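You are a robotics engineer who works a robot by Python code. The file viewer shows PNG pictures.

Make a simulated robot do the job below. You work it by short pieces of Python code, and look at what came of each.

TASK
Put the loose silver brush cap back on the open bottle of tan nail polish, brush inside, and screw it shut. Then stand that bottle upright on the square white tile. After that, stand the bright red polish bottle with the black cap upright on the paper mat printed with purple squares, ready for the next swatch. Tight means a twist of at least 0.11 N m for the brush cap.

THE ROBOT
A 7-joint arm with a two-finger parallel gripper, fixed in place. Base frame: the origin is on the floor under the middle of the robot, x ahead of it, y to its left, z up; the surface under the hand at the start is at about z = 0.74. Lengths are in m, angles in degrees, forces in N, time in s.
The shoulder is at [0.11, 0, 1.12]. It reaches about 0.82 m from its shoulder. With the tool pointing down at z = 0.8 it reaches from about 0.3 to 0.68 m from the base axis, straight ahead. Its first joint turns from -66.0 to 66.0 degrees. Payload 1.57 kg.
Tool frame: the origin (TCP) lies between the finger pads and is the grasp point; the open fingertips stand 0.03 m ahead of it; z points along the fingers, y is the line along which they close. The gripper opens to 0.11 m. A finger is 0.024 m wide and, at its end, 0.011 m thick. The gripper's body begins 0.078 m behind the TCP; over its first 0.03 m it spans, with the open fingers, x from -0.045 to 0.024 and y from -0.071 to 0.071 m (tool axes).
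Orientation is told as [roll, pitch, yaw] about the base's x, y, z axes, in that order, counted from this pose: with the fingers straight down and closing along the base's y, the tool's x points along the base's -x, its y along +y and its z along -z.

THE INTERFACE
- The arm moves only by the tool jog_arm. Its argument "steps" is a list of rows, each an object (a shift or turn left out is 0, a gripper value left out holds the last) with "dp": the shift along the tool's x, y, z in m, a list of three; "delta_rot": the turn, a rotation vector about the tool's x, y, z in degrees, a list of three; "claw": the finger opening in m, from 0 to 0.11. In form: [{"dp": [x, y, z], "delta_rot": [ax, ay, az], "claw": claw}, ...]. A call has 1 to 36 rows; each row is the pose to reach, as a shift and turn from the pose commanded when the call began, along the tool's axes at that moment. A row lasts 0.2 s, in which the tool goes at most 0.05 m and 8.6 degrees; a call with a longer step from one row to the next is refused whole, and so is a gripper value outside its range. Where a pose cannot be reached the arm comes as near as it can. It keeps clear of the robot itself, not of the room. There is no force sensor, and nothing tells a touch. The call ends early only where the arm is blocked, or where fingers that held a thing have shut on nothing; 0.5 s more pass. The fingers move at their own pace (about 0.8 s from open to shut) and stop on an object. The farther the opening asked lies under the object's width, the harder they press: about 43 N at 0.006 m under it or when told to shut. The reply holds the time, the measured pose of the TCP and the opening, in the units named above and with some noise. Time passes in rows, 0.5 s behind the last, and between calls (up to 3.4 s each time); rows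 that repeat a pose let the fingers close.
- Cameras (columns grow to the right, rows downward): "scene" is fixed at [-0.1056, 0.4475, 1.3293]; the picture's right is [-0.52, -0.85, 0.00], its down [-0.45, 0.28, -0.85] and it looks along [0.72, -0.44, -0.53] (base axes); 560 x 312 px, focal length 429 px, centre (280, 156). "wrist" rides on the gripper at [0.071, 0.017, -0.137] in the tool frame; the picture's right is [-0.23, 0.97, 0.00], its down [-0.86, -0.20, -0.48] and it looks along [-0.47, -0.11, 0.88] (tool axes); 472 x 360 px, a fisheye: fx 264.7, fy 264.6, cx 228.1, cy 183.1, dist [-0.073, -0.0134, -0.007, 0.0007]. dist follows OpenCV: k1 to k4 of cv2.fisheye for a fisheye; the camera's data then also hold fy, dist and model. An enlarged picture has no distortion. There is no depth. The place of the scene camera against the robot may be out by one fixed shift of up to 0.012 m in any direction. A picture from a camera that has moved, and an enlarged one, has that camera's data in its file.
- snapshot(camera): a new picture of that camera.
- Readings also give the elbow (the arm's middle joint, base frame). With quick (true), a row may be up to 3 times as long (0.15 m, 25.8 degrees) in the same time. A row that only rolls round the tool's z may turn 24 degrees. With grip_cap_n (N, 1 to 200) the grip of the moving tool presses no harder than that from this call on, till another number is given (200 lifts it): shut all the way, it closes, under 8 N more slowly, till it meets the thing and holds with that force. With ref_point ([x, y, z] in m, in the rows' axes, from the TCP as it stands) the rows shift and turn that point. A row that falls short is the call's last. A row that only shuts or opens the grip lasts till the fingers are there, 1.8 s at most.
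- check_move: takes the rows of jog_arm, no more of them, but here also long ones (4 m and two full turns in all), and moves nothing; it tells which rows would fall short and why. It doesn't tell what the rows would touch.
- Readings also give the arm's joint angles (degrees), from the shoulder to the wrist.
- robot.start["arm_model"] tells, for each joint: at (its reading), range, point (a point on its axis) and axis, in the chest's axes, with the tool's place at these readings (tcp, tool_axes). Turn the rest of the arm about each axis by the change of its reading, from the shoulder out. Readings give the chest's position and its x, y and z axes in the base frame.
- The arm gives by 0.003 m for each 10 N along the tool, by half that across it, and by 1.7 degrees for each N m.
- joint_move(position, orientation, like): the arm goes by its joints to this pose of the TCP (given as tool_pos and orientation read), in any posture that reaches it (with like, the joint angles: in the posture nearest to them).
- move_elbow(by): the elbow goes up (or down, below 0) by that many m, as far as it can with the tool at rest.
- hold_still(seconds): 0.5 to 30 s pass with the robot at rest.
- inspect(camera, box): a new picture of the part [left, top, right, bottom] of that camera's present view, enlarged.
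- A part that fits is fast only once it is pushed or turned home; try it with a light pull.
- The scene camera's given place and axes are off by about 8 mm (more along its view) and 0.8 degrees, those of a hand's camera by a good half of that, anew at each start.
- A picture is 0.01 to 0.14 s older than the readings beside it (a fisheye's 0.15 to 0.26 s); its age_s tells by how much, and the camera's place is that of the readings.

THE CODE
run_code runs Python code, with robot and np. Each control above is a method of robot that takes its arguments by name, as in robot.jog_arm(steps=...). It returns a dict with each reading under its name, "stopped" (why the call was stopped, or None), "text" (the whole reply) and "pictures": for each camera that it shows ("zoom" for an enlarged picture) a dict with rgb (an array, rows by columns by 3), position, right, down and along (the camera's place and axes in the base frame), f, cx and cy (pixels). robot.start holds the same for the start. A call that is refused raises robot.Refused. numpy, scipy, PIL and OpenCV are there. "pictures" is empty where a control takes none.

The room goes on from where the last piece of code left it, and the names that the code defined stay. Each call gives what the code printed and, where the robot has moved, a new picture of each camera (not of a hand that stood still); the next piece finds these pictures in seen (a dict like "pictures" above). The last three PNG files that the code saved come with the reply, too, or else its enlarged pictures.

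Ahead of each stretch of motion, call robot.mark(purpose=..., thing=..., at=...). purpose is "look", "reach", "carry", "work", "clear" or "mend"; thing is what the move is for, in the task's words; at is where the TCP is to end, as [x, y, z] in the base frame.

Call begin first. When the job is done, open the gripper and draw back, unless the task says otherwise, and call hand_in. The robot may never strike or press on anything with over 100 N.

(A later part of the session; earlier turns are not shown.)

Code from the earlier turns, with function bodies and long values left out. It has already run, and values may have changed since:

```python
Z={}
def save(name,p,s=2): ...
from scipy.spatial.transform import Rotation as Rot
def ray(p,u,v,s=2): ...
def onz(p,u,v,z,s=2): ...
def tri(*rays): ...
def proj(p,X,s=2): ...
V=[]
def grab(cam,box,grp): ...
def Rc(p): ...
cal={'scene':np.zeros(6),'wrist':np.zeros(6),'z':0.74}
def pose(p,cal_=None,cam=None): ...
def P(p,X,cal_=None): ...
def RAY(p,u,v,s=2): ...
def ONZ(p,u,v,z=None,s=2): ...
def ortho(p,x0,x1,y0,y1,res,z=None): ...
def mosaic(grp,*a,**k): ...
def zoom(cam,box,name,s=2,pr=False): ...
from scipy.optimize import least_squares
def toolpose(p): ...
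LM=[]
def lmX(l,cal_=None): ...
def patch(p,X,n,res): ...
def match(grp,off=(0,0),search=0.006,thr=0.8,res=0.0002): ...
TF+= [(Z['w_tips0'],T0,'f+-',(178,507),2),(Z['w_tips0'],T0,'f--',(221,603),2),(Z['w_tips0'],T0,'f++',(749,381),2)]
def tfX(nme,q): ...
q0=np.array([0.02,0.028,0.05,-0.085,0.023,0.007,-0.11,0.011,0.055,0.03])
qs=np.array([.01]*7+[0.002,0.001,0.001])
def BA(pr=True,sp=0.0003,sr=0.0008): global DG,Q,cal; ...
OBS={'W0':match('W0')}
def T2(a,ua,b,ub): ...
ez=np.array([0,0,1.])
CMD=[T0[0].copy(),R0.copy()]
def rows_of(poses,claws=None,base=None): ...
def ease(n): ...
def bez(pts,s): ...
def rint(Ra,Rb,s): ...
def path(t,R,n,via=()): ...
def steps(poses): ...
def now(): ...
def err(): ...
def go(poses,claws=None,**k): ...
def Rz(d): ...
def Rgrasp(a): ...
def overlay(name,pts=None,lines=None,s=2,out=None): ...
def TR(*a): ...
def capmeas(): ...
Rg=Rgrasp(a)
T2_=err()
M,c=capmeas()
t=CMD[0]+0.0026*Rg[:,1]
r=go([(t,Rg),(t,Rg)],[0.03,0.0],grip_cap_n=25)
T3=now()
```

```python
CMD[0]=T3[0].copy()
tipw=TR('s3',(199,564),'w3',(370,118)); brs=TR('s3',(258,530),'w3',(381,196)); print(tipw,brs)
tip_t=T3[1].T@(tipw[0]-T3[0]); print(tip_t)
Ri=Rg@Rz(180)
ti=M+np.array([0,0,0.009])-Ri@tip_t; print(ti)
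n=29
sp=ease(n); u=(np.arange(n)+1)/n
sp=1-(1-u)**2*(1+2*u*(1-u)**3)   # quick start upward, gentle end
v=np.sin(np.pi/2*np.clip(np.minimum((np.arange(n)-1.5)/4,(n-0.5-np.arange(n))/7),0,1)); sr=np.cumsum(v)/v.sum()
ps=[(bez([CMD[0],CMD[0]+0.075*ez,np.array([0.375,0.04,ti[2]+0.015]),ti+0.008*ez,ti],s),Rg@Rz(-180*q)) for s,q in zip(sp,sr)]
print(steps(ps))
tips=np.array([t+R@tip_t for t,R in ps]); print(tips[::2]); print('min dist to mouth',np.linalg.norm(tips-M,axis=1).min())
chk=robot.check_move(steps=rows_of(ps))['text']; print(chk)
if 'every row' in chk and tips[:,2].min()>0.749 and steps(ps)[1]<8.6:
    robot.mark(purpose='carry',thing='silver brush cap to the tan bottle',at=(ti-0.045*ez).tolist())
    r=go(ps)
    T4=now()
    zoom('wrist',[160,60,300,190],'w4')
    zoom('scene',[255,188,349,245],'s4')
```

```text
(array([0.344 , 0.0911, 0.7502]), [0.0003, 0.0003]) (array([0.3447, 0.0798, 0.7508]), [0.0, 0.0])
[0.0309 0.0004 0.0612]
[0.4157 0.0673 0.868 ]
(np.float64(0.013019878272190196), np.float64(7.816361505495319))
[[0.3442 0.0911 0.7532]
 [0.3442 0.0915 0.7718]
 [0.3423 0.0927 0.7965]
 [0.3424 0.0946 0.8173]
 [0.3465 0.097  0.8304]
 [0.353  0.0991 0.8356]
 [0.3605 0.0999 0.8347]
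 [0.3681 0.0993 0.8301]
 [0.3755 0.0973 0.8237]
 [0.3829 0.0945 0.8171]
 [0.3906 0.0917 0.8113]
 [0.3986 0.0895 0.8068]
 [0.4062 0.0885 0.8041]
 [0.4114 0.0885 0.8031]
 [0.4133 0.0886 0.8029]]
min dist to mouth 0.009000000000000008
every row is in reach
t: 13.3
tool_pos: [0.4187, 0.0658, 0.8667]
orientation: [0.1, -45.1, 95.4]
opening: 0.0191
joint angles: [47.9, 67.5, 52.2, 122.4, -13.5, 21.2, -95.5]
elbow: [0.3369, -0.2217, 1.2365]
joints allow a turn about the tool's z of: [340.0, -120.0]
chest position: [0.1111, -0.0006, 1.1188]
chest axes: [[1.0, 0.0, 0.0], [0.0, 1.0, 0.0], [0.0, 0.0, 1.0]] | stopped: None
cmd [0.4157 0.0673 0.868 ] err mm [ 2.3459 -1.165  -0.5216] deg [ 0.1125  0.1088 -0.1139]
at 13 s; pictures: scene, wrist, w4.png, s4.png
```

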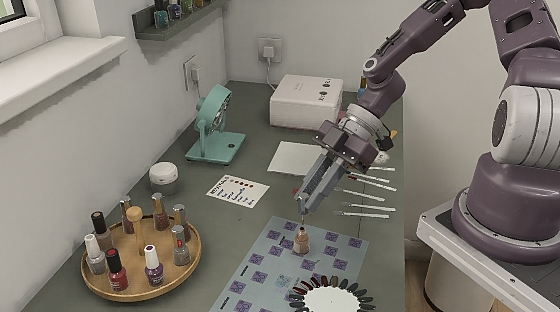

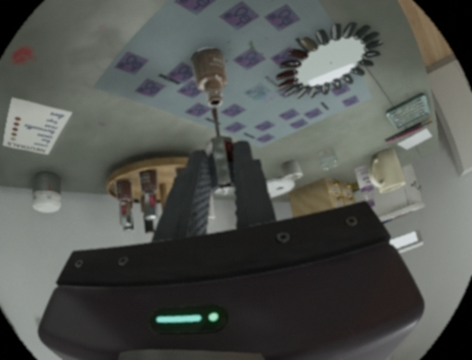

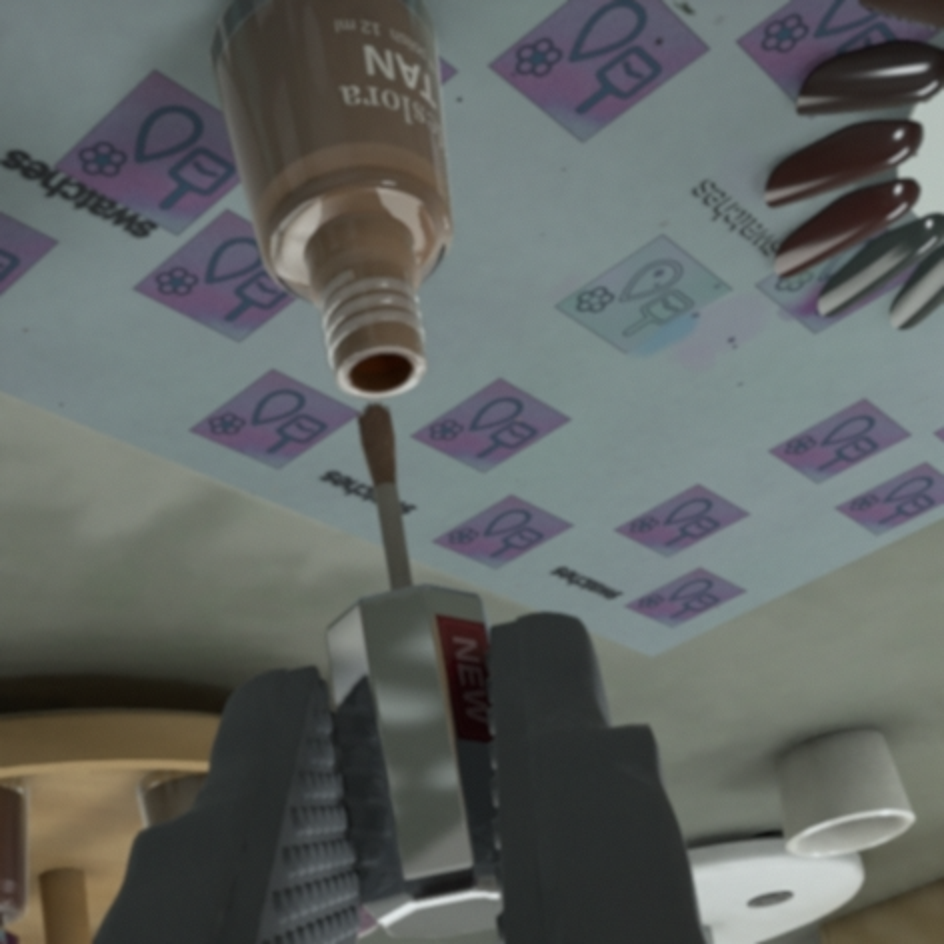

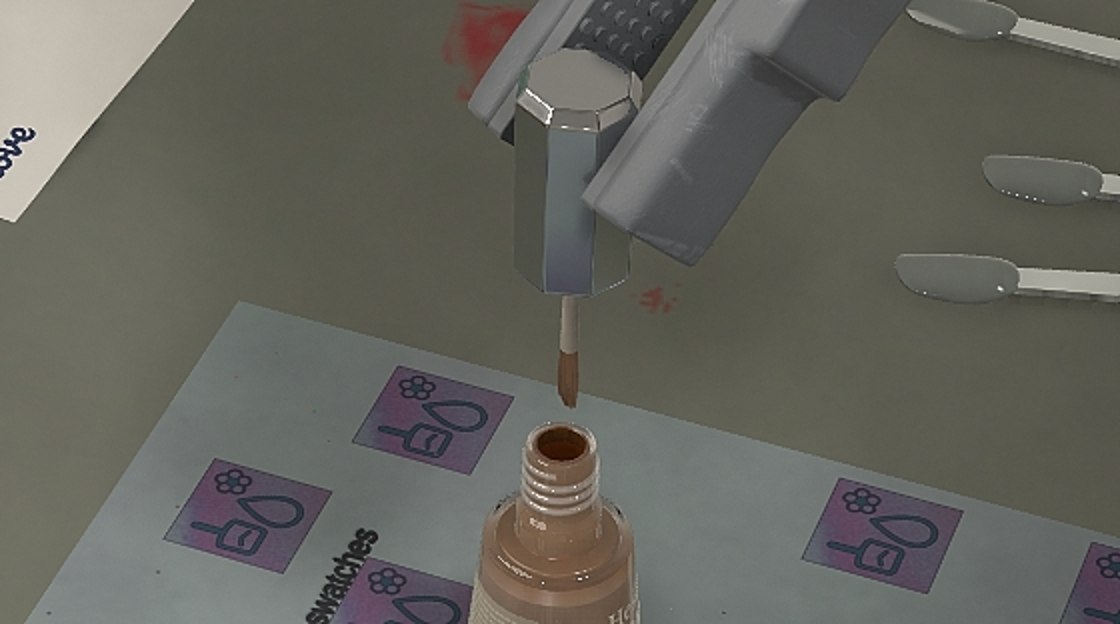

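```python
for b in [[105,35,215,145],[200,0,310,100],[195,70,285,150],[5,70,95,170]]:
    grab('wrist',b,'W4')
OBS['W4']=match('W4')
for o in OBS['W4']: print(o[0],round(float(o[3]),2),o[4])
BA()
M,c=capmeas()
m4=TR('s4',(561,443),'w4',(381,372)); print('mouth now',m4)
print('tip',TR('s4',(568,404),'w4',(375,408)))
print('brs',TR('s4',(569,348),'w4',(386,486)))
zoom('wrist',[183,85,253,155],'w4b')
zoom('scene',[270,190,334,230],'s4b')
```

```text
0 0.91 [0.0019 0.0044 0.    ]
1 0.92 [0.0024 0.004  0.    ]
4 0.89 [-0.      0.0039  0.    ]
5 0.92 [0.0004 0.0036 0.    ]
6 0.84 [-0.0003  0.0031  0.    ]
7 0.92 [0.0011 0.0026 0.    ]
10 0.93 [0.0016 0.0024 0.    ]
11 0.9 [0.0005 0.0028 0.    ]
12 0.93 [0.0017 0.0039 0.    ]
14 0.9 [-0.0004  0.0036  0.    ]
{'scene': array([-0.0066, -0.0141,  0.0098,  0.0018, -0.0014, -0.0034]), 'wrist': array([ 0.0036,  0.0015, -0.0078,  0.0012, -0.0013, -0.0028]), 'z': np.float64(0.7408827076015898)} 
Q [ 0.023   0.0253  0.0461 -0.0893  0.024   0.0065 -0.1132  0.0113  0.0558  0.028 ] 
sd [0.0011 0.0006 0.0007 0.0005 0.0013 0.0007 0.0001 0.0002 0.0005 0.0007 0.0007 0.0012 0.0006] 
dg [[ 0.      0.0003  0.0002 -0.0009  0.0003 -0.0006]
 [-0.0001 -0.0003  0.0001  0.      0.0004 -0.0008]
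 [-0.      0.0002 -0.0004  0.0003  0.0008 -0.0007]
 [ 0.0009 -0.0008 -0.0003  0.0005 -0.0024  0.0086]] 
rms 0.5758865851777546 2.0870559731528955 0.4448298751532563 1.1470540325222771
mouth (array([0.4131, 0.0882, 0.7952]), [0.0001, 0.0005, 0.0004])
tip (array([0.3437, 0.0905, 0.751 ]), [0.0004, 0.0009, 0.0007])
brs (array([0.3445, 0.0789, 0.7511]), [0.0002, 0.0006, 0.0005])
(array([0.3503, 0.0593, 0.7603]), [0.0003, 0.0006, 0.0004])
(array([0.3427, 0.0587, 0.7605]), [0.0003, 0.0006, 0.0004])
(array([0.3537, 0.0253, 0.7609]), [0.0003, 0.0007, 0.0005])
(array([0.3457, 0.0248, 0.7608]), [0.0003, 0.0006, 0.0005])
mouth now (array([0.4139, 0.0883, 0.7953]), [0.0006, 0.0006])
tip (array([0.4154, 0.0861, 0.802 ]), [0.0006, 0.0006])
brs (array([0.4159, 0.0858, 0.8138]), [0.0003, 0.0003])
at 13 s; pictures: w4b.png, s4b.png
```

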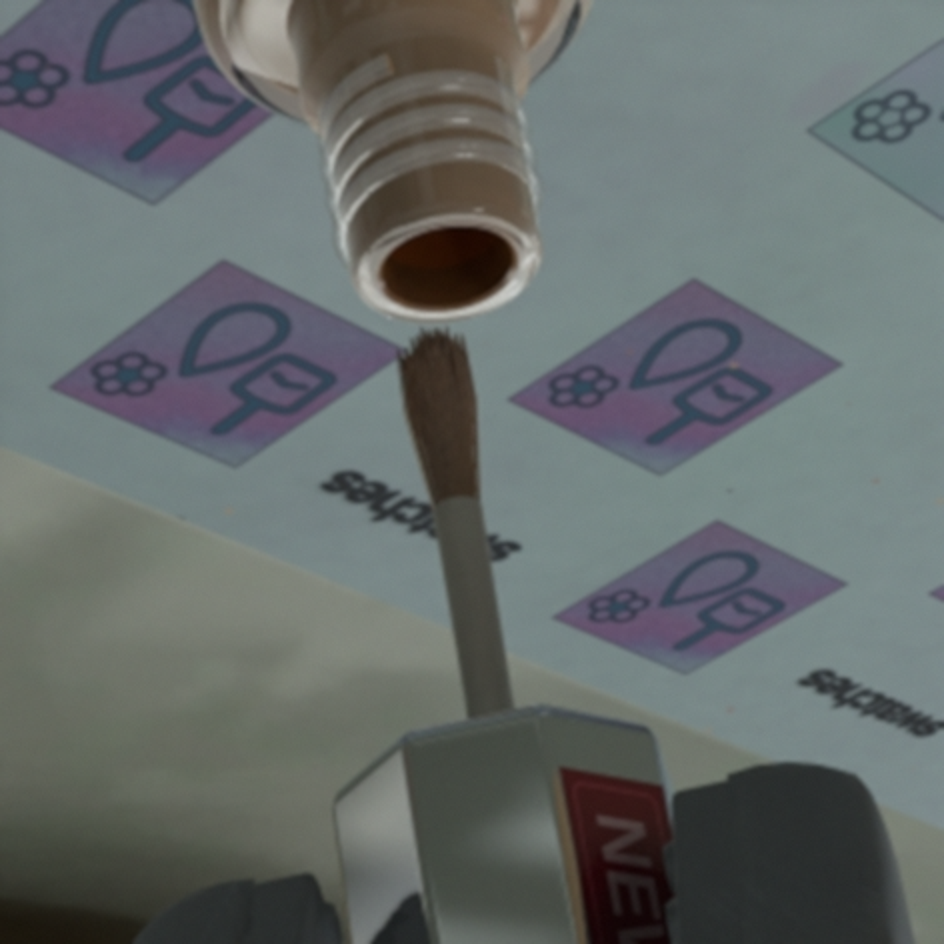

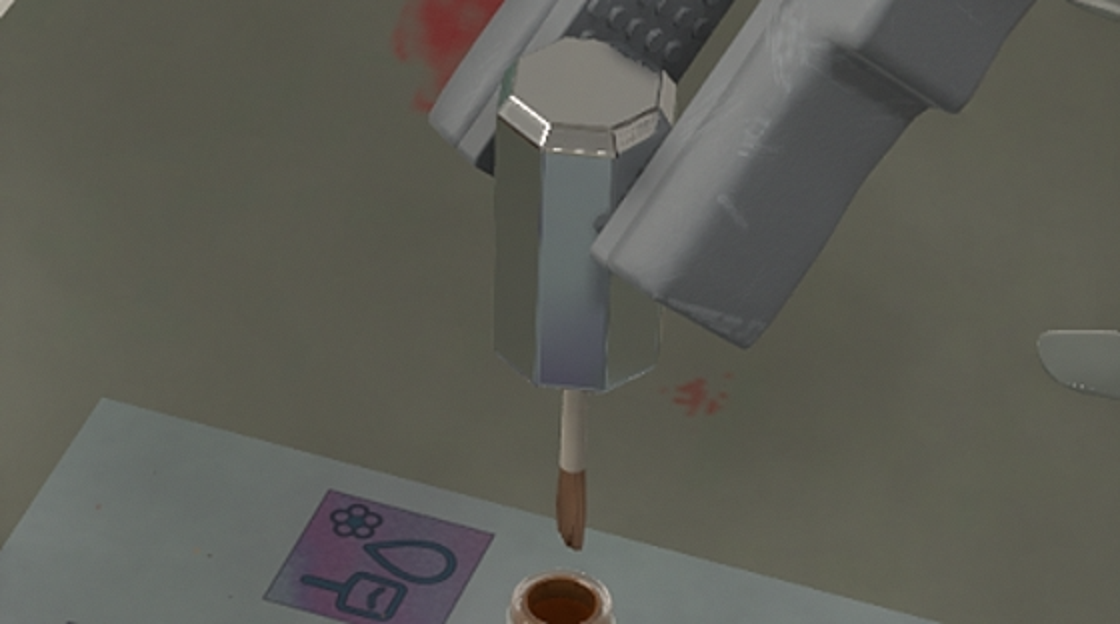

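```python
LOOSE={'W4':10,'W1':4}
def BA(pr=True,sp=0.0003,sr=0.0008):
    global cal,Q,DG
    G=list(OBS); L=np.array([LOOSE.get(g,1) for g in G])[:,None]; nq=len(q0)
    def un(x): return {'scene':x[:6],'wrist':x[6:12],'z':0.74+x[12]},q0+x[13:13+nq],x[13+nq:].reshape(-1,6)
    def f(x,split=False):
        c,q,dg=un(x); r=[];r2=[]
        Xs=[lmX(l,c) for l in LM]
        for k,g in enumerate(G):
            c2=dict(c); c2['wrist']=c['wrist']+dg[k]
            for i,p,uv,_,_ in OBS[g]:
                d=np.linalg.norm(Xs[i]-p['position'])
                r.append((P(p,Xs[i],c2)-uv)/p['f']*d/0.0001)
        for p,T,nme,uv,sg in TF:
            r2.append((P(p,T[0]+T[1]@tfX(nme,q),c)-np.array(uv)/2)/sg)
        if split: return np.array(r),np.array(r2)
        pri=[x[:3]/0.011,x[3:6]/0.012,x[6:9]/0.004,x[9:12]/0.007,[x[12]/0.006],x[13:13+nq]/qs,(dg[:,:3]/sp/L).ravel(),(dg[:,3:]/sr/L).ravel()]
        return np.concatenate([np.ravel(r),np.ravel(r2)]+pri)
    s=least_squares(f,np.zeros(13+nq+6*len(G)),x_scale=0.001,loss='soft_l1',f_scale=2)
    cal,Q,dg=un(s.x); DG=dict(zip(G,dg))
    sd=np.sqrt(np.diag(np.linalg.inv(s.jac.T@s.jac)))
    if pr:
        r,r2=f(s.x,True)
        print(cal,'\nQ',Q,'\nsd',sd[:13],'\ndg',dg,'\nrms',r.std(),np.abs(r).max(),r2.std(),np.abs(r2).max())
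_tfX=tfX
def tfX(n,q): return q[10:13] if n=='brs' else _tfX(n,q)
q0=np.concatenate([q0[:10],[0.023,0,0.053]]); qs=np.concatenate([qs[:10],[.01,.01,.01]])
TF+=[(Z['s3'],T3,'brs',(258,531),1.0),(Z['w3'],T3,'brs',(381,196),1.0),(Z['s4'],T4,'brs',(569,348),1.0),(Z['w4'],T4,'brs',(386,486),1.0)]
BA()
M,c=capmeas()
print('brs',T4[0]+T4[1]@Q[10:13]-M)
# same features in the tool frame, before and after the carry
for u3,u4 in [((381,196),(386,486)),((356,321),(359,600)),((419,307),(415,588)),((399,610),(404,880)),((471,596),(470,872))]:
    print(T3[1].T@RAY(Z['w3'],*u3)[1],T4[1].T@RAY(Z['w4'],*u4)[1])
rt=pose(Z['s4'])[1][:,0]
b=T4[0]+T4[1]@Q[10:13]
print('lateral brs',(ONZ(Z['s4b'],572,466,b[2])-M)@rt,'top',(ONZ(Z['s4b'],590,83,b[2]+0.056)-M)@rt,ONZ(Z['s4b'],590,83,b[2]+0.056)-M)
def circ(c,r,z): 
    th=np.linspace(0,2*np.pi,41); return np.stack([c[0]+r*np.cos(th),c[1]+r*np.sin(th),np.full(41,z)],1)
z0=cal['z']
L=[circ(M,0.0045,M[2]),circ(M,0.0075,z0+0.039),circ(M,0.016,z0+0.002)]
overlay('s_bot',lines=L,out='o1');overlay('w_bot1',lines=L,out='o2')
# closed twin bottle on the tray
top=tri(RAY(Z['s_silver'],577,300),RAY(Z['w_right'],564,786))[0]; print(top)
overlay('s_silver',lines=[circ(top,0.008,top[2]),circ(top,0.01,top[2]-0.036),circ(top,0.016,top[2]-0.075)],out='o3')
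```

```text
{'scene': array([-0.008 , -0.0146,  0.0101,  0.0009,  0.0003, -0.0027]), 'wrist': array([ 0.0035,  0.0018, -0.0071,  0.0027,  0.    , -0.002 ]), 'z': np.float64(0.7405782180723373)} 
Q [ 0.0227  0.0252  0.046  -0.0889  0.0239  0.0065 -0.1129  0.0112  0.0558  0.0284  0.0237  0.0003  0.0522] 
sd [0.0011 0.0006 0.0007 0.0004 0.0013 0.0006 0.0001 0.0002 0.0006 0.0009 0.0008 0.0012 0.0007] 
dg [[ 0.0001  0.0001  0.0004 -0.001  -0.0008  0.0002]
 [-0.0008 -0.0004  0.0004  0.0006  0.0019 -0.0004]
 [-0.0001  0.0001 -0.0003  0.0005  0.0005 -0.0004]
 [ 0.0019 -0.0016 -0.0007 -0.0019 -0.0074  0.0077]] 
rms 0.611859931299849 2.2955525997303337 0.4246149591255003 1.343889020163374
mouth (array([0.4132, 0.0884, 0.7948]), [0.0002, 0.0006, 0.0006])
tip (array([0.3438, 0.0908, 0.7506]), [0.0004, 0.0011, 0.0009])
brs (array([0.3447, 0.0793, 0.7507]), [0.0002, 0.0007, 0.0007])
(array([0.3504, 0.0596, 0.7599]), [0.0002, 0.0007, 0.0006])
(array([0.3428, 0.059 , 0.7601]), [0.0002, 0.0007, 0.0006])
(array([0.3538, 0.0256, 0.7605]), [0.0002, 0.0007, 0.0006])
(array([0.3457, 0.0251, 0.7604]), [0.0002, 0.0007, 0.0006])
brs [ 0.0027 -0.0022  0.0191]
[-0.2382 -0.1019  0.9659] [-0.2378 -0.1014  0.966 ]
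[-0.3018 -0.1324  0.9441] [-0.2986 -0.1334  0.945 ]
[-0.3031 -0.0943  0.9483] [-0.3002 -0.0977  0.9489]
[-0.4613 -0.1434  0.8756] [-0.463  -0.1427  0.8748]
[-0.4641 -0.0996  0.8802] [-0.4684 -0.1007  0.8778]
lateral brs 0.0008063079620555048 top 0.001380279325132975 [ 0.0028 -0.0031  0.0751]
[0.4849 0.3011 0.8386]
at 13 s; pictures: o1.png, o2.png, o3.png
```

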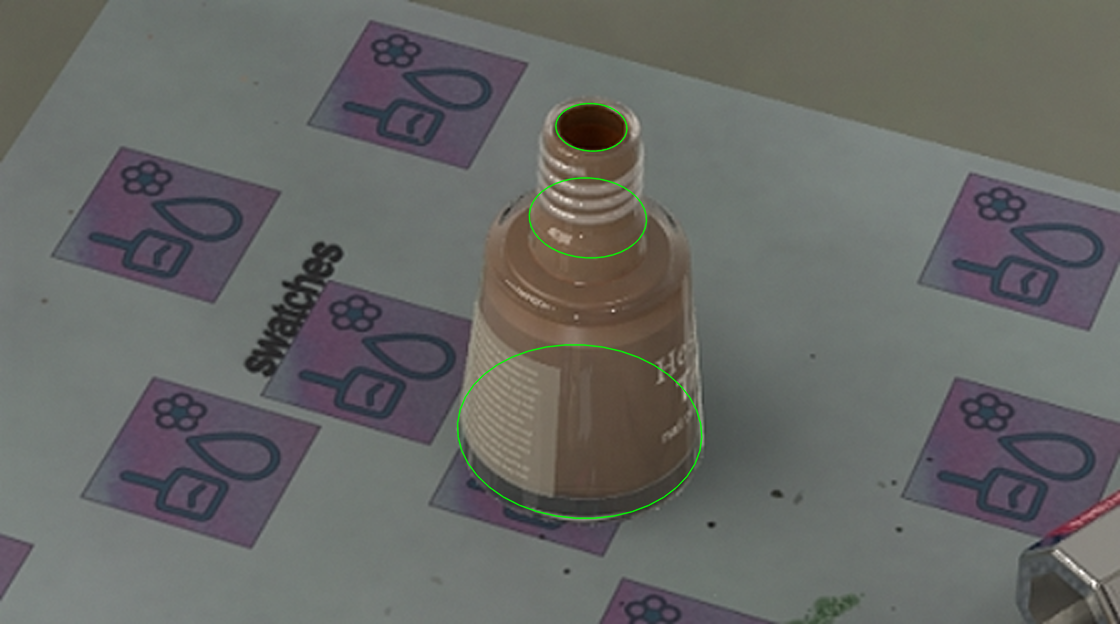

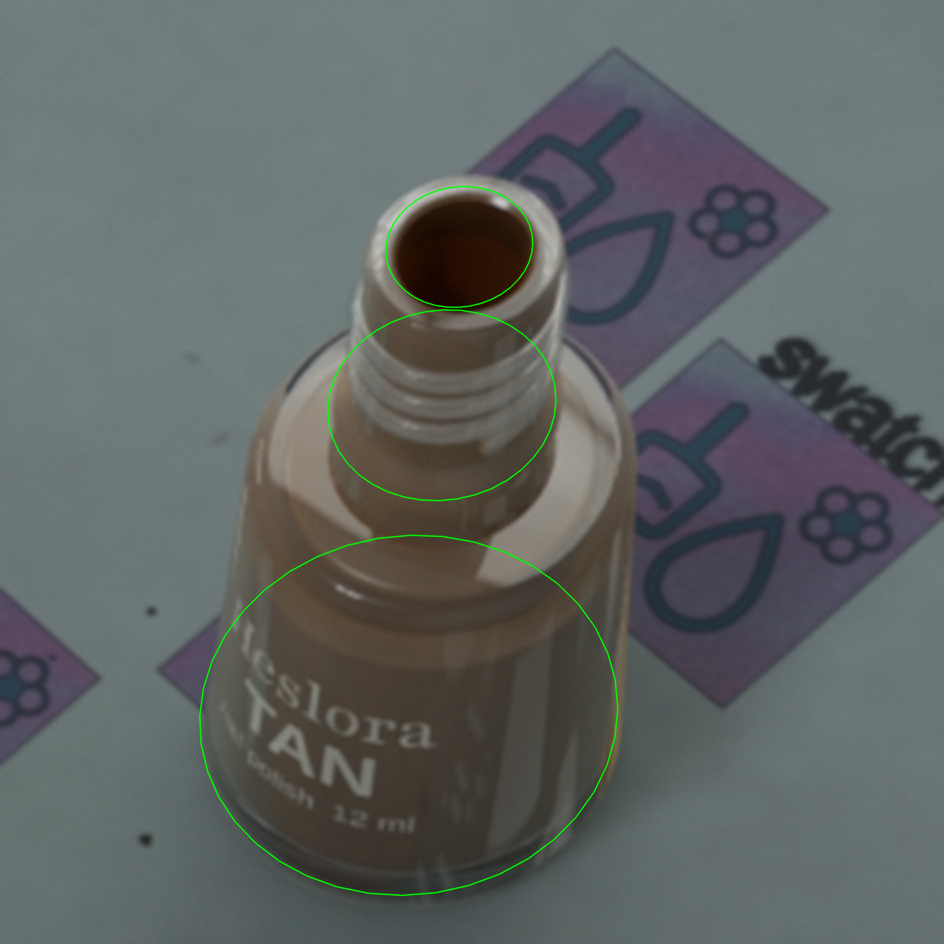

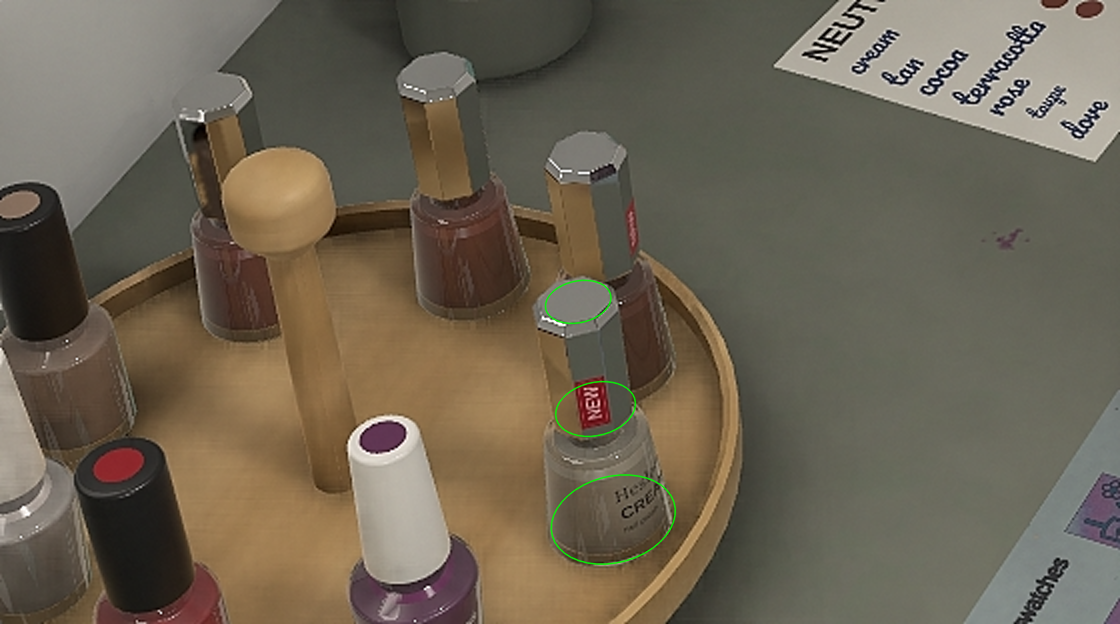

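```python
brs_t=Q[10:13].copy()
Ri2=Rot.from_rotvec(np.radians([-0.55,-0.05,0])).as_matrix()@CMD[1]
CMD[0]=T4[0].copy()
dR=Ri2@CMD[1].T
t=M+np.array([0,0,0.0115])-dR@T4[1]@brs_t
print(t-CMD[0])
robot.mark(purpose='carry',thing='silver brush cap into the tan bottle',at=(t-0.04*ez).tolist())
r=go(path(t,Ri2,4,via=[np.array([t[0],t[1],CMD[0][2]-0.002])]))
T5=now()
print('brs',T5[0]+T5[1]@brs_t-M)
zoom('wrist',[183,85,253,155],'w5')
zoom('scene',[262,200,342,245],'s5')
```

```text
[-0.0027  0.0027 -0.0074]
t: 14.3
tool_pos: [0.4146, 0.0689, 0.8606]
orientation: [0.0, -44.6, 95.5]
opening: 0.0191
joint angles: [46.7, 67.7, 50.9, 123.2, -13.9, 19.0, -95.4]
elbow: [0.3411, -0.2184, 1.2322]
joints allow a turn about the tool's z of: [350.0, -130.0]
chest position: [0.1111, -0.0006, 1.1188]
chest axes: [[1.0, 0.0, 0.0], [0.0, 1.0, 0.0], [0.0, 0.0, 1.0]] | stopped: None
cmd [0.4154 0.0688 0.8601] err mm [ 0.5697 -0.5881  0.6016] deg [-0.0399  0.0647  0.0438]
brs [ 0.0006 -0.0007  0.012 ]
at 14 s; pictures: scene, wrist, w5.png, s5.png
```

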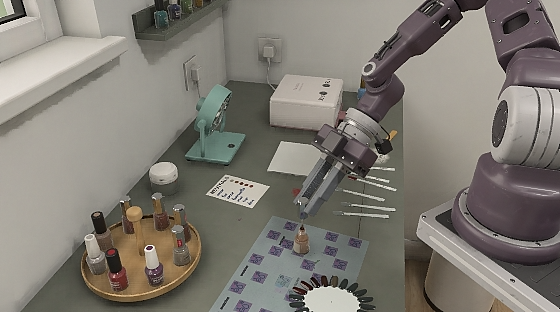

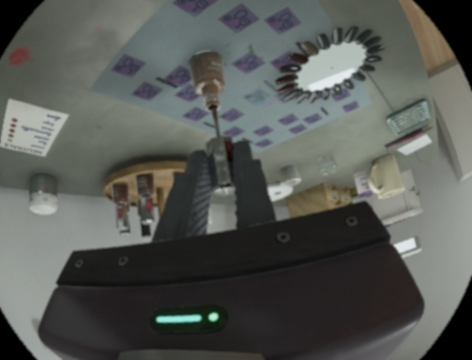

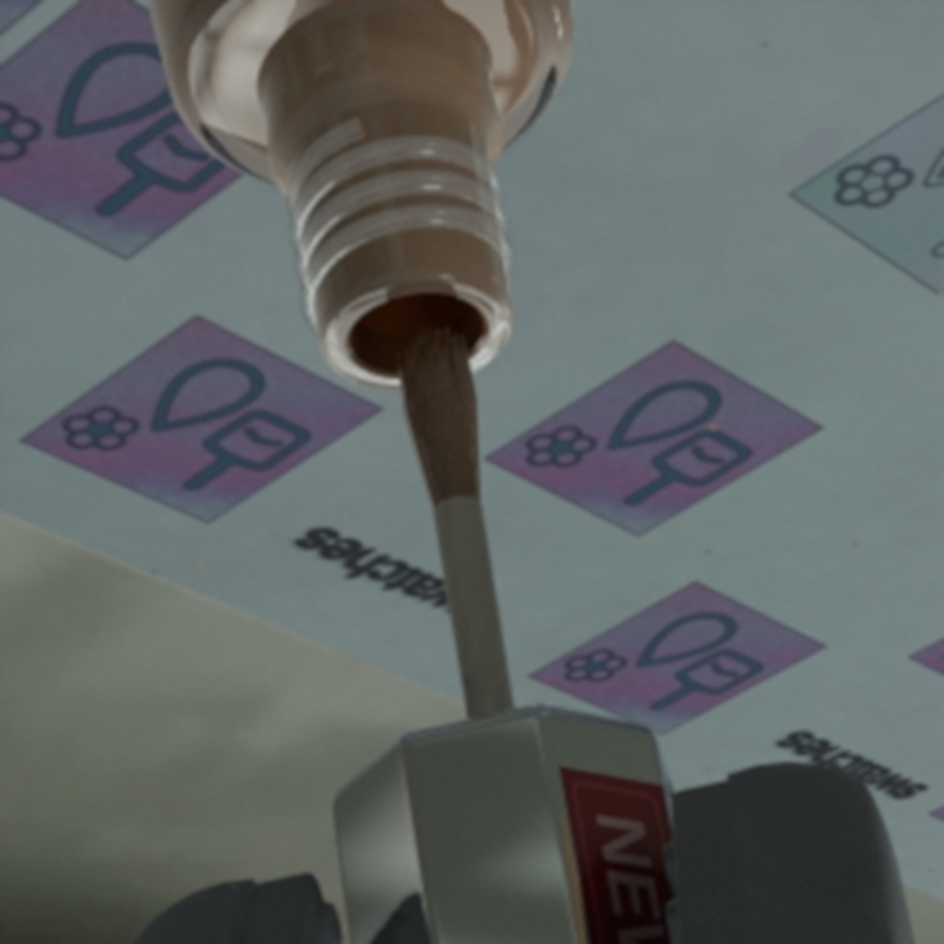

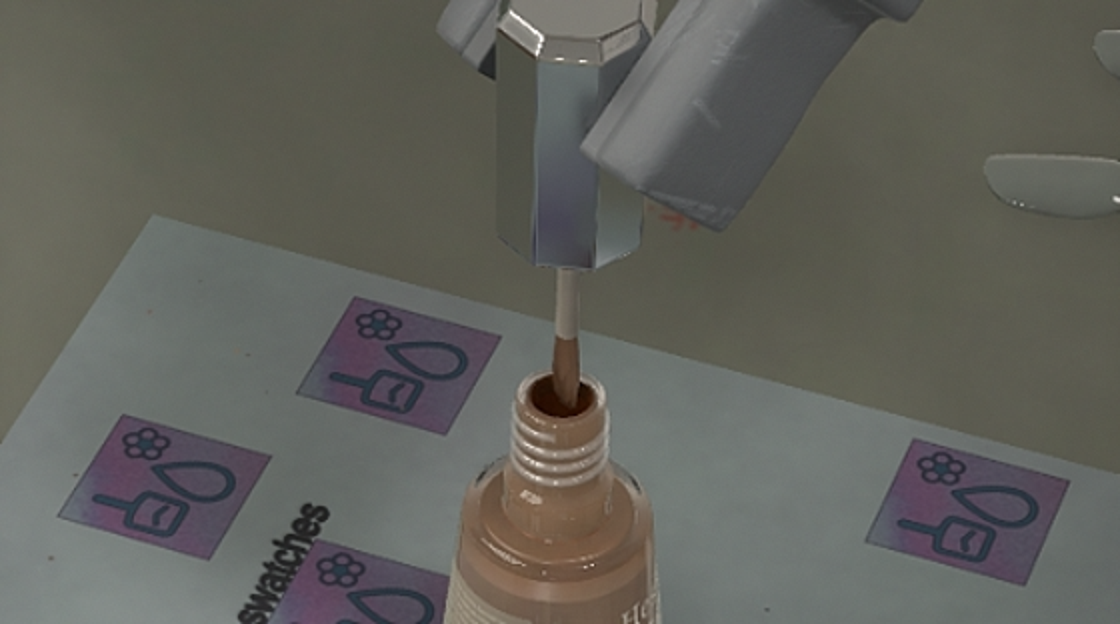

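```python
m5=TR('s5',(562,395),'w5',(418,334)); print(m5,M)
print('tip',TR('s5',(566,404),'w5',(434,340))[0]-m5[0])
print('brs',TR('s5',(566.5,333),'w5',(457,502))[0]-m5[0])
def loc(grp,boxes,search=0.008):
    V[:]=[p for p in V if p['grp']!=grp]
    for b in boxes: p=grab('wrist',b,grp)
    ob=match(grp,search=search)
    Xs=[lmX(l) for l in LM]
    def f(x):
        c2=dict(cal); c2['wrist']=cal['wrist']+x
        return np.concatenate([np.ravel([(P(p,Xs[i],c2)-uv)/p['f']*np.linalg.norm(Xs[i]-p['position'])/0.0001 for i,p,uv,_,_ in ob]),x[:3]/0.002,x[3:]/0.005])
    s=least_squares(f,np.zeros(6),x_scale=1e-3,loss='soft_l1')
    c2=dict(cal); c2['wrist']=cal['wrist']+s.x
    o1,R1=pose(p); o2,R2=pose(p,c2); T=toolpose(p)
    Tt=(o2+R2@R1.T@(T[0]-o1),R2@R1.T@T[1])
    print(len(ob),'marks rms',s.fun[:-6].std().round(2),'true-read mm',(Tt[0]-T[0])*1e3,np.degrees(Rot.from_matrix(R2@R1.T).as_rotvec()))
    return Tt
B5=[[100,40,210,150],[200,0,310,100],[195,70,285,150],[5,70,95,170]]
Tt=loc('W5',B5); print(Tt[0]+Tt[1]@brs_t-M)
zoom('scene',[262,200,342,245],'s5')
```

```text
(array([0.4143, 0.0879, 0.7943]), [0.0003, 0.0003]) [0.4132 0.0884 0.7948]
tip [-0.0012  0.0005 -0.    ]
brs [-0.0008  0.0003  0.0119]
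10 marks rms 1.29 true-read mm [-1.5883 -0.4039  0.5492] [ 0.074  -0.0711 -0.0554]
[-0.0009 -0.0011  0.0126]
at 14 s; pictures: s5.png
```

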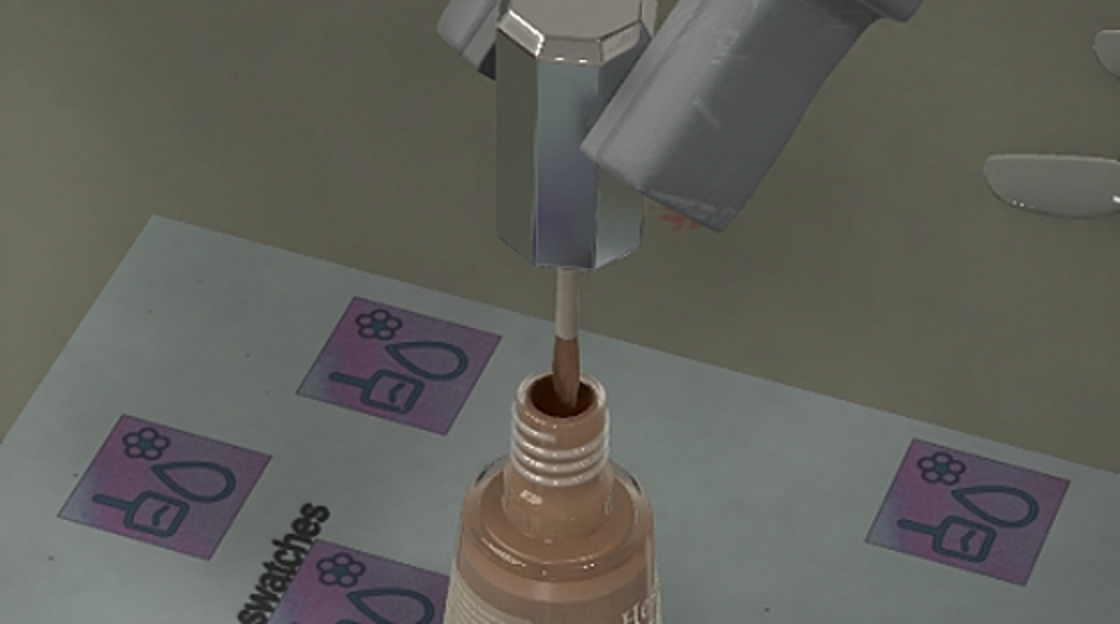

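```python
def ease(n,tail=0.45):
    u=(np.arange(n)+0.5)/n; v=np.sin(np.pi/2*np.clip(u/0.25,0,1))*np.sin(np.pi/2*np.clip((1-u)/tail,0,1))**1.7; return np.cumsum(v)/v.sum()
CMD[0]=T5[0].copy()
t=CMD[0]+np.array([0.0006,0,-0.0285])
r=go(path(t,CMD[1],8))
T6=now()
print('brs',T6[0]+T6[1]@brs_t-M)
Tt=loc('W6',[[90,60,200,170],[200,15,310,115],[215,90,305,170],[5,90,95,190]]); print(Tt[0]+Tt[1]@brs_t-M)
zoom('wrist',[183,100,253,170],'w6')
zoom('scene',[262,200,342,245],'s6')
```

```text
t: 15.9
tool_pos: [0.4163, 0.0688, 0.8321]
orientation: [0.0, -44.6, 95.5]
opening: 0.0191
joint angles: [45.1, 72.0, 47.9, 121.1, -16.1, 17.0, -96.5]
elbow: [0.3541, -0.2159, 1.2109]
joints allow a turn about the tool's z of: [350.0, -130.0]
chest position: [0.1111, -0.0006, 1.1188]
chest axes: [[1.0, 0.0, 0.0], [0.0, 1.0, 0.0], [0.0, 0.0, 1.0]] | stopped: None
cmd [0.4165 0.0682 0.8322] err mm [0.0632 0.3176 0.2646] deg [-0.0162  0.0005  0.0014]
brs [ 0.0013 -0.0004 -0.0161]
8 marks rms 1.27 true-read mm [-0.139  -0.5212 -1.1435] [0.0013 0.1022 0.0162]
[ 0.0011 -0.0009 -0.0172]
at 20 s; pictures: scene, wrist, w6.png, s6.png
```

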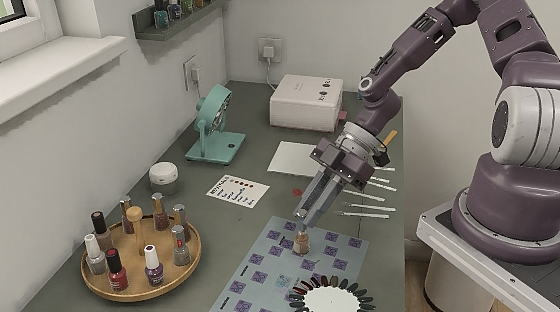

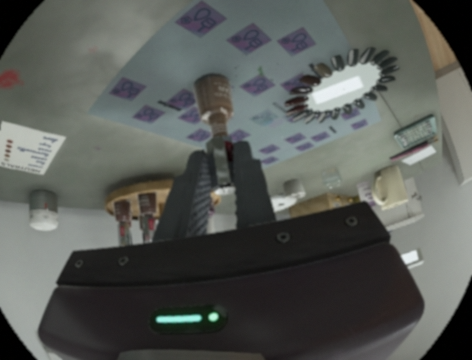

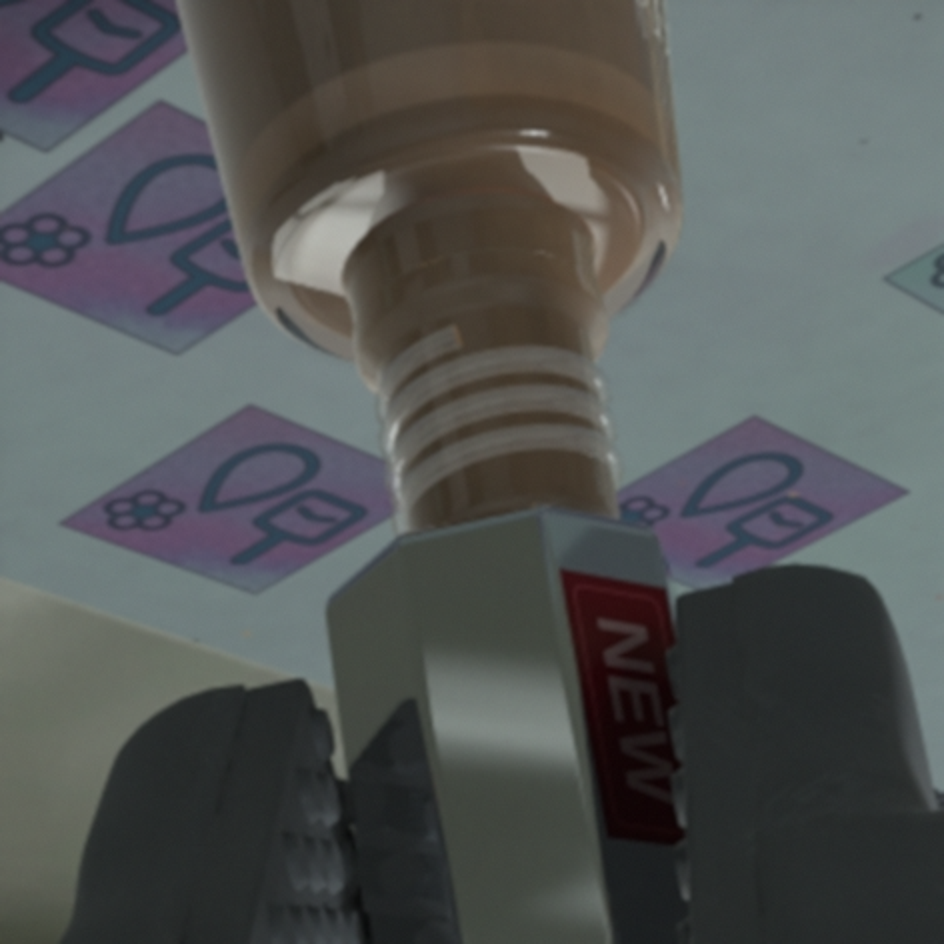

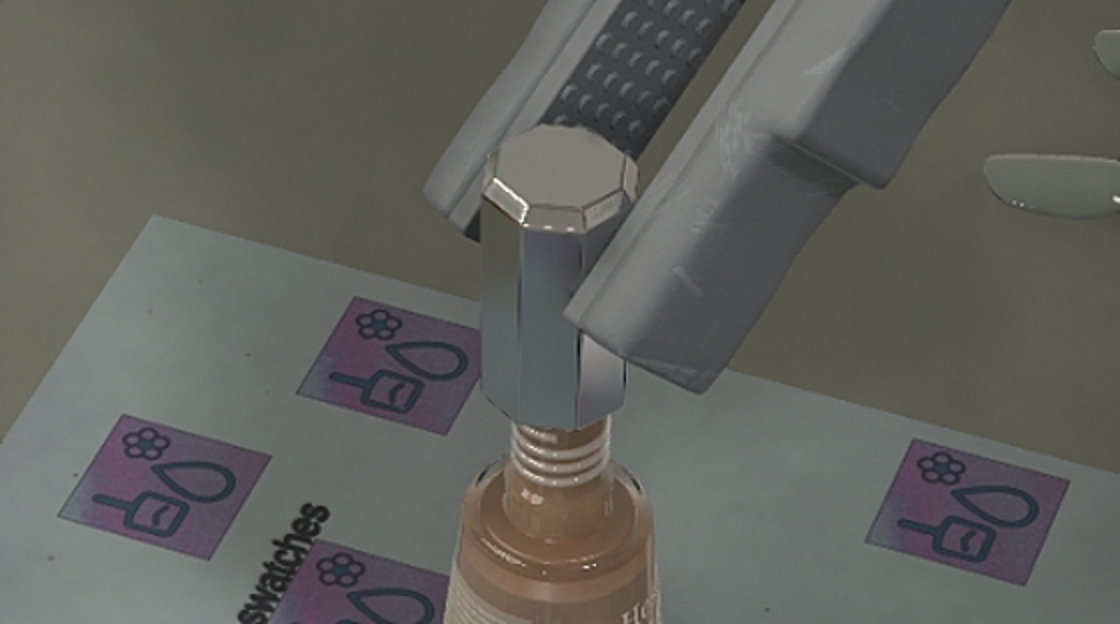

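```python
def bearing(name,l,r):
    o,d1=RAY(Z[name],*l);_,d2=RAY(Z[name],*r)
    h=lambda d:d[:2]/np.linalg.norm(d[:2])
    d=h(d1)+h(d2);d/=np.linalg.norm(d)
    return o[:2],d,np.arccos(h(d1)@h(d2))
def cross2(*bs):
    A=np.array([[-d[1],d[0]] for o,d,_ in bs]); b=np.array([A[i]@bs[i][0] for i in range(len(bs))])
    x=np.linalg.lstsq(A,b,rcond=None)[0]
    return x,[round(float(np.linalg.norm(x-o)*w),4) for o,d,w in bs]
neck=cross2(bearing('s6',(510,445),(610,447)),bearing('w6',(385,455),(613,425)))
capb=cross2(bearing('s6',(480,385),(625,395)),bearing('w6',(327,610),(664,555)))
print(neck,capb,capb[0]-neck[0])
o,d,w=bearing('s6',(483,195),(641,180)); print('top lateral',np.cross(d,neck[0]-o), 'bottom',np.cross(bearing('s6',(480,385),(625,395))[1],neck[0]-o))
def octa(c,z,af,yaw): 
    th=np.radians(yaw+22.5+45*np.arange(9)); r=af/2/np.cos(np.pi/8); return np.stack([c[0]+r*np.cos(th),c[1]+r*np.sin(th),np.full(9,z)],1)
cc=capb[0]
L=[octa(cc,M[2]+0.003,0.019,5.4),octa(cc,M[2]+0.038,0.0198,5.4),circ(neck[0],0.0075,z0+0.036)]
overlay('s6',lines=L,out='o1');overlay('w6',lines=L,out='o2')
```

```text
(array([0.4134, 0.0883]), [0.0136, 0.0134]) (array([0.4149, 0.0888]), [0.0197, 0.0196]) [0.0016 0.0005]
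top lateral -0.0010886016303721657 bottom -0.0013126283374464975
at 20 s; pictures: o1.png, o2.png
```

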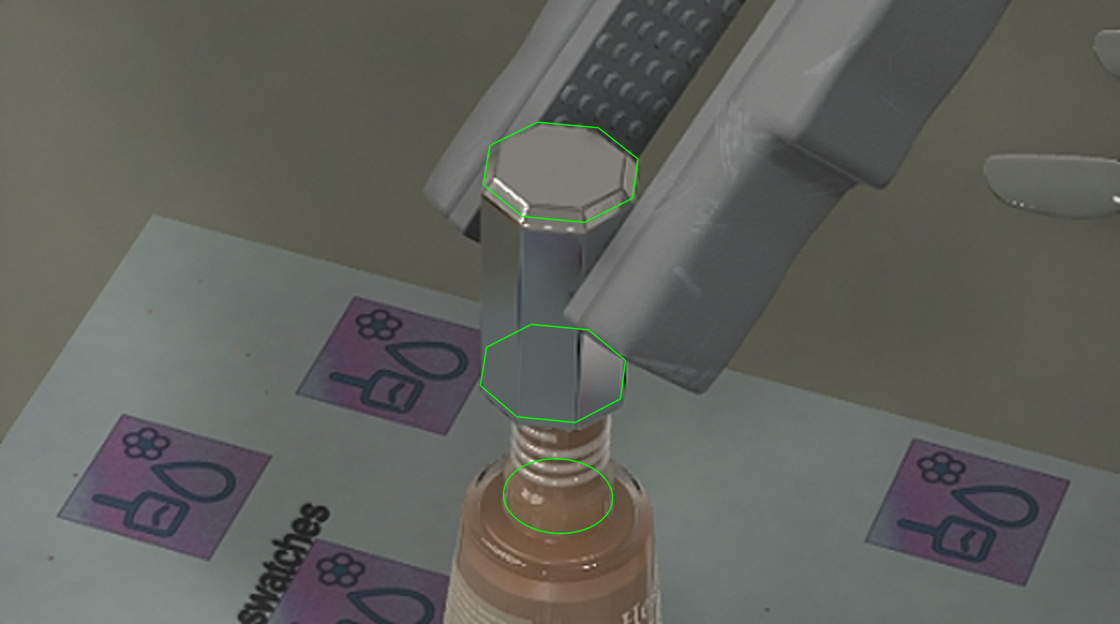

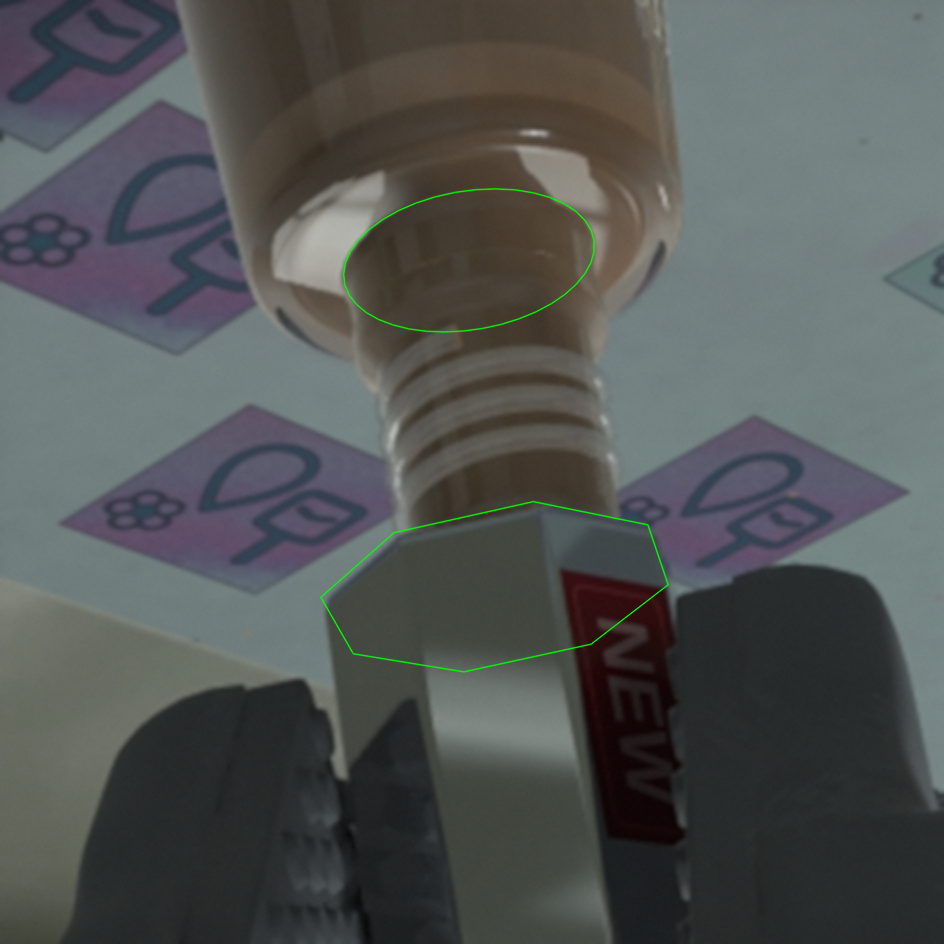

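```python
T6=now(); CMD[0]=T6[0].copy()
d=np.array([-0.0011,-0.0006,0])
ps=[(CMD[0]+d*k-ez*h,CMD[1]) for k,h in [(0.7,0.0003),(1,0.0012),(1,0.003),(1,0.006),(1,0.009),(1,0.0110),(1,0.0118)]]
r=go(ps)
T7=now()
Tt=loc('W7',[[90,60,200,170],[200,15,310,115],[215,90,305,170],[5,90,95,190]]); print(Tt[0]+Tt[1]@brs_t-M)
zoom('wrist',[175,85,270,180],'w7')
zoom('scene',[255,206,349,259],'s7')
```

```text
t: 22.1
tool_pos: [0.4136, 0.0692, 0.8205]
orientation: [-0.1, -44.4, 95.5]
opening: 0.0191
joint angles: [44.6, 73.6, 46.6, 120.8, -16.9, 15.7, -97.0]
elbow: [0.356, -0.2167, 1.1949]
joints allow a turn about the tool's z of: [350.0, -130.0]
chest position: [0.1111, -0.0006, 1.1188]
chest axes: [[1.0, 0.0, 0.0], [0.0, 1.0, 0.0], [0.0, 0.0, 1.0]] | stopped: None
cmd [0.4155 0.068  0.8208] err mm [-1.4198  2.116  -1.1714] deg [0.007  0.0404 0.1055]
7 marks rms 1.17 true-read mm [-0.0618 -1.442  -0.2595] [-0.0458  0.0416 -0.1275]
[-0.0013 -0.0003 -0.0292]
at 25 s; pictures: scene, wrist, w7.png, s7.png
```

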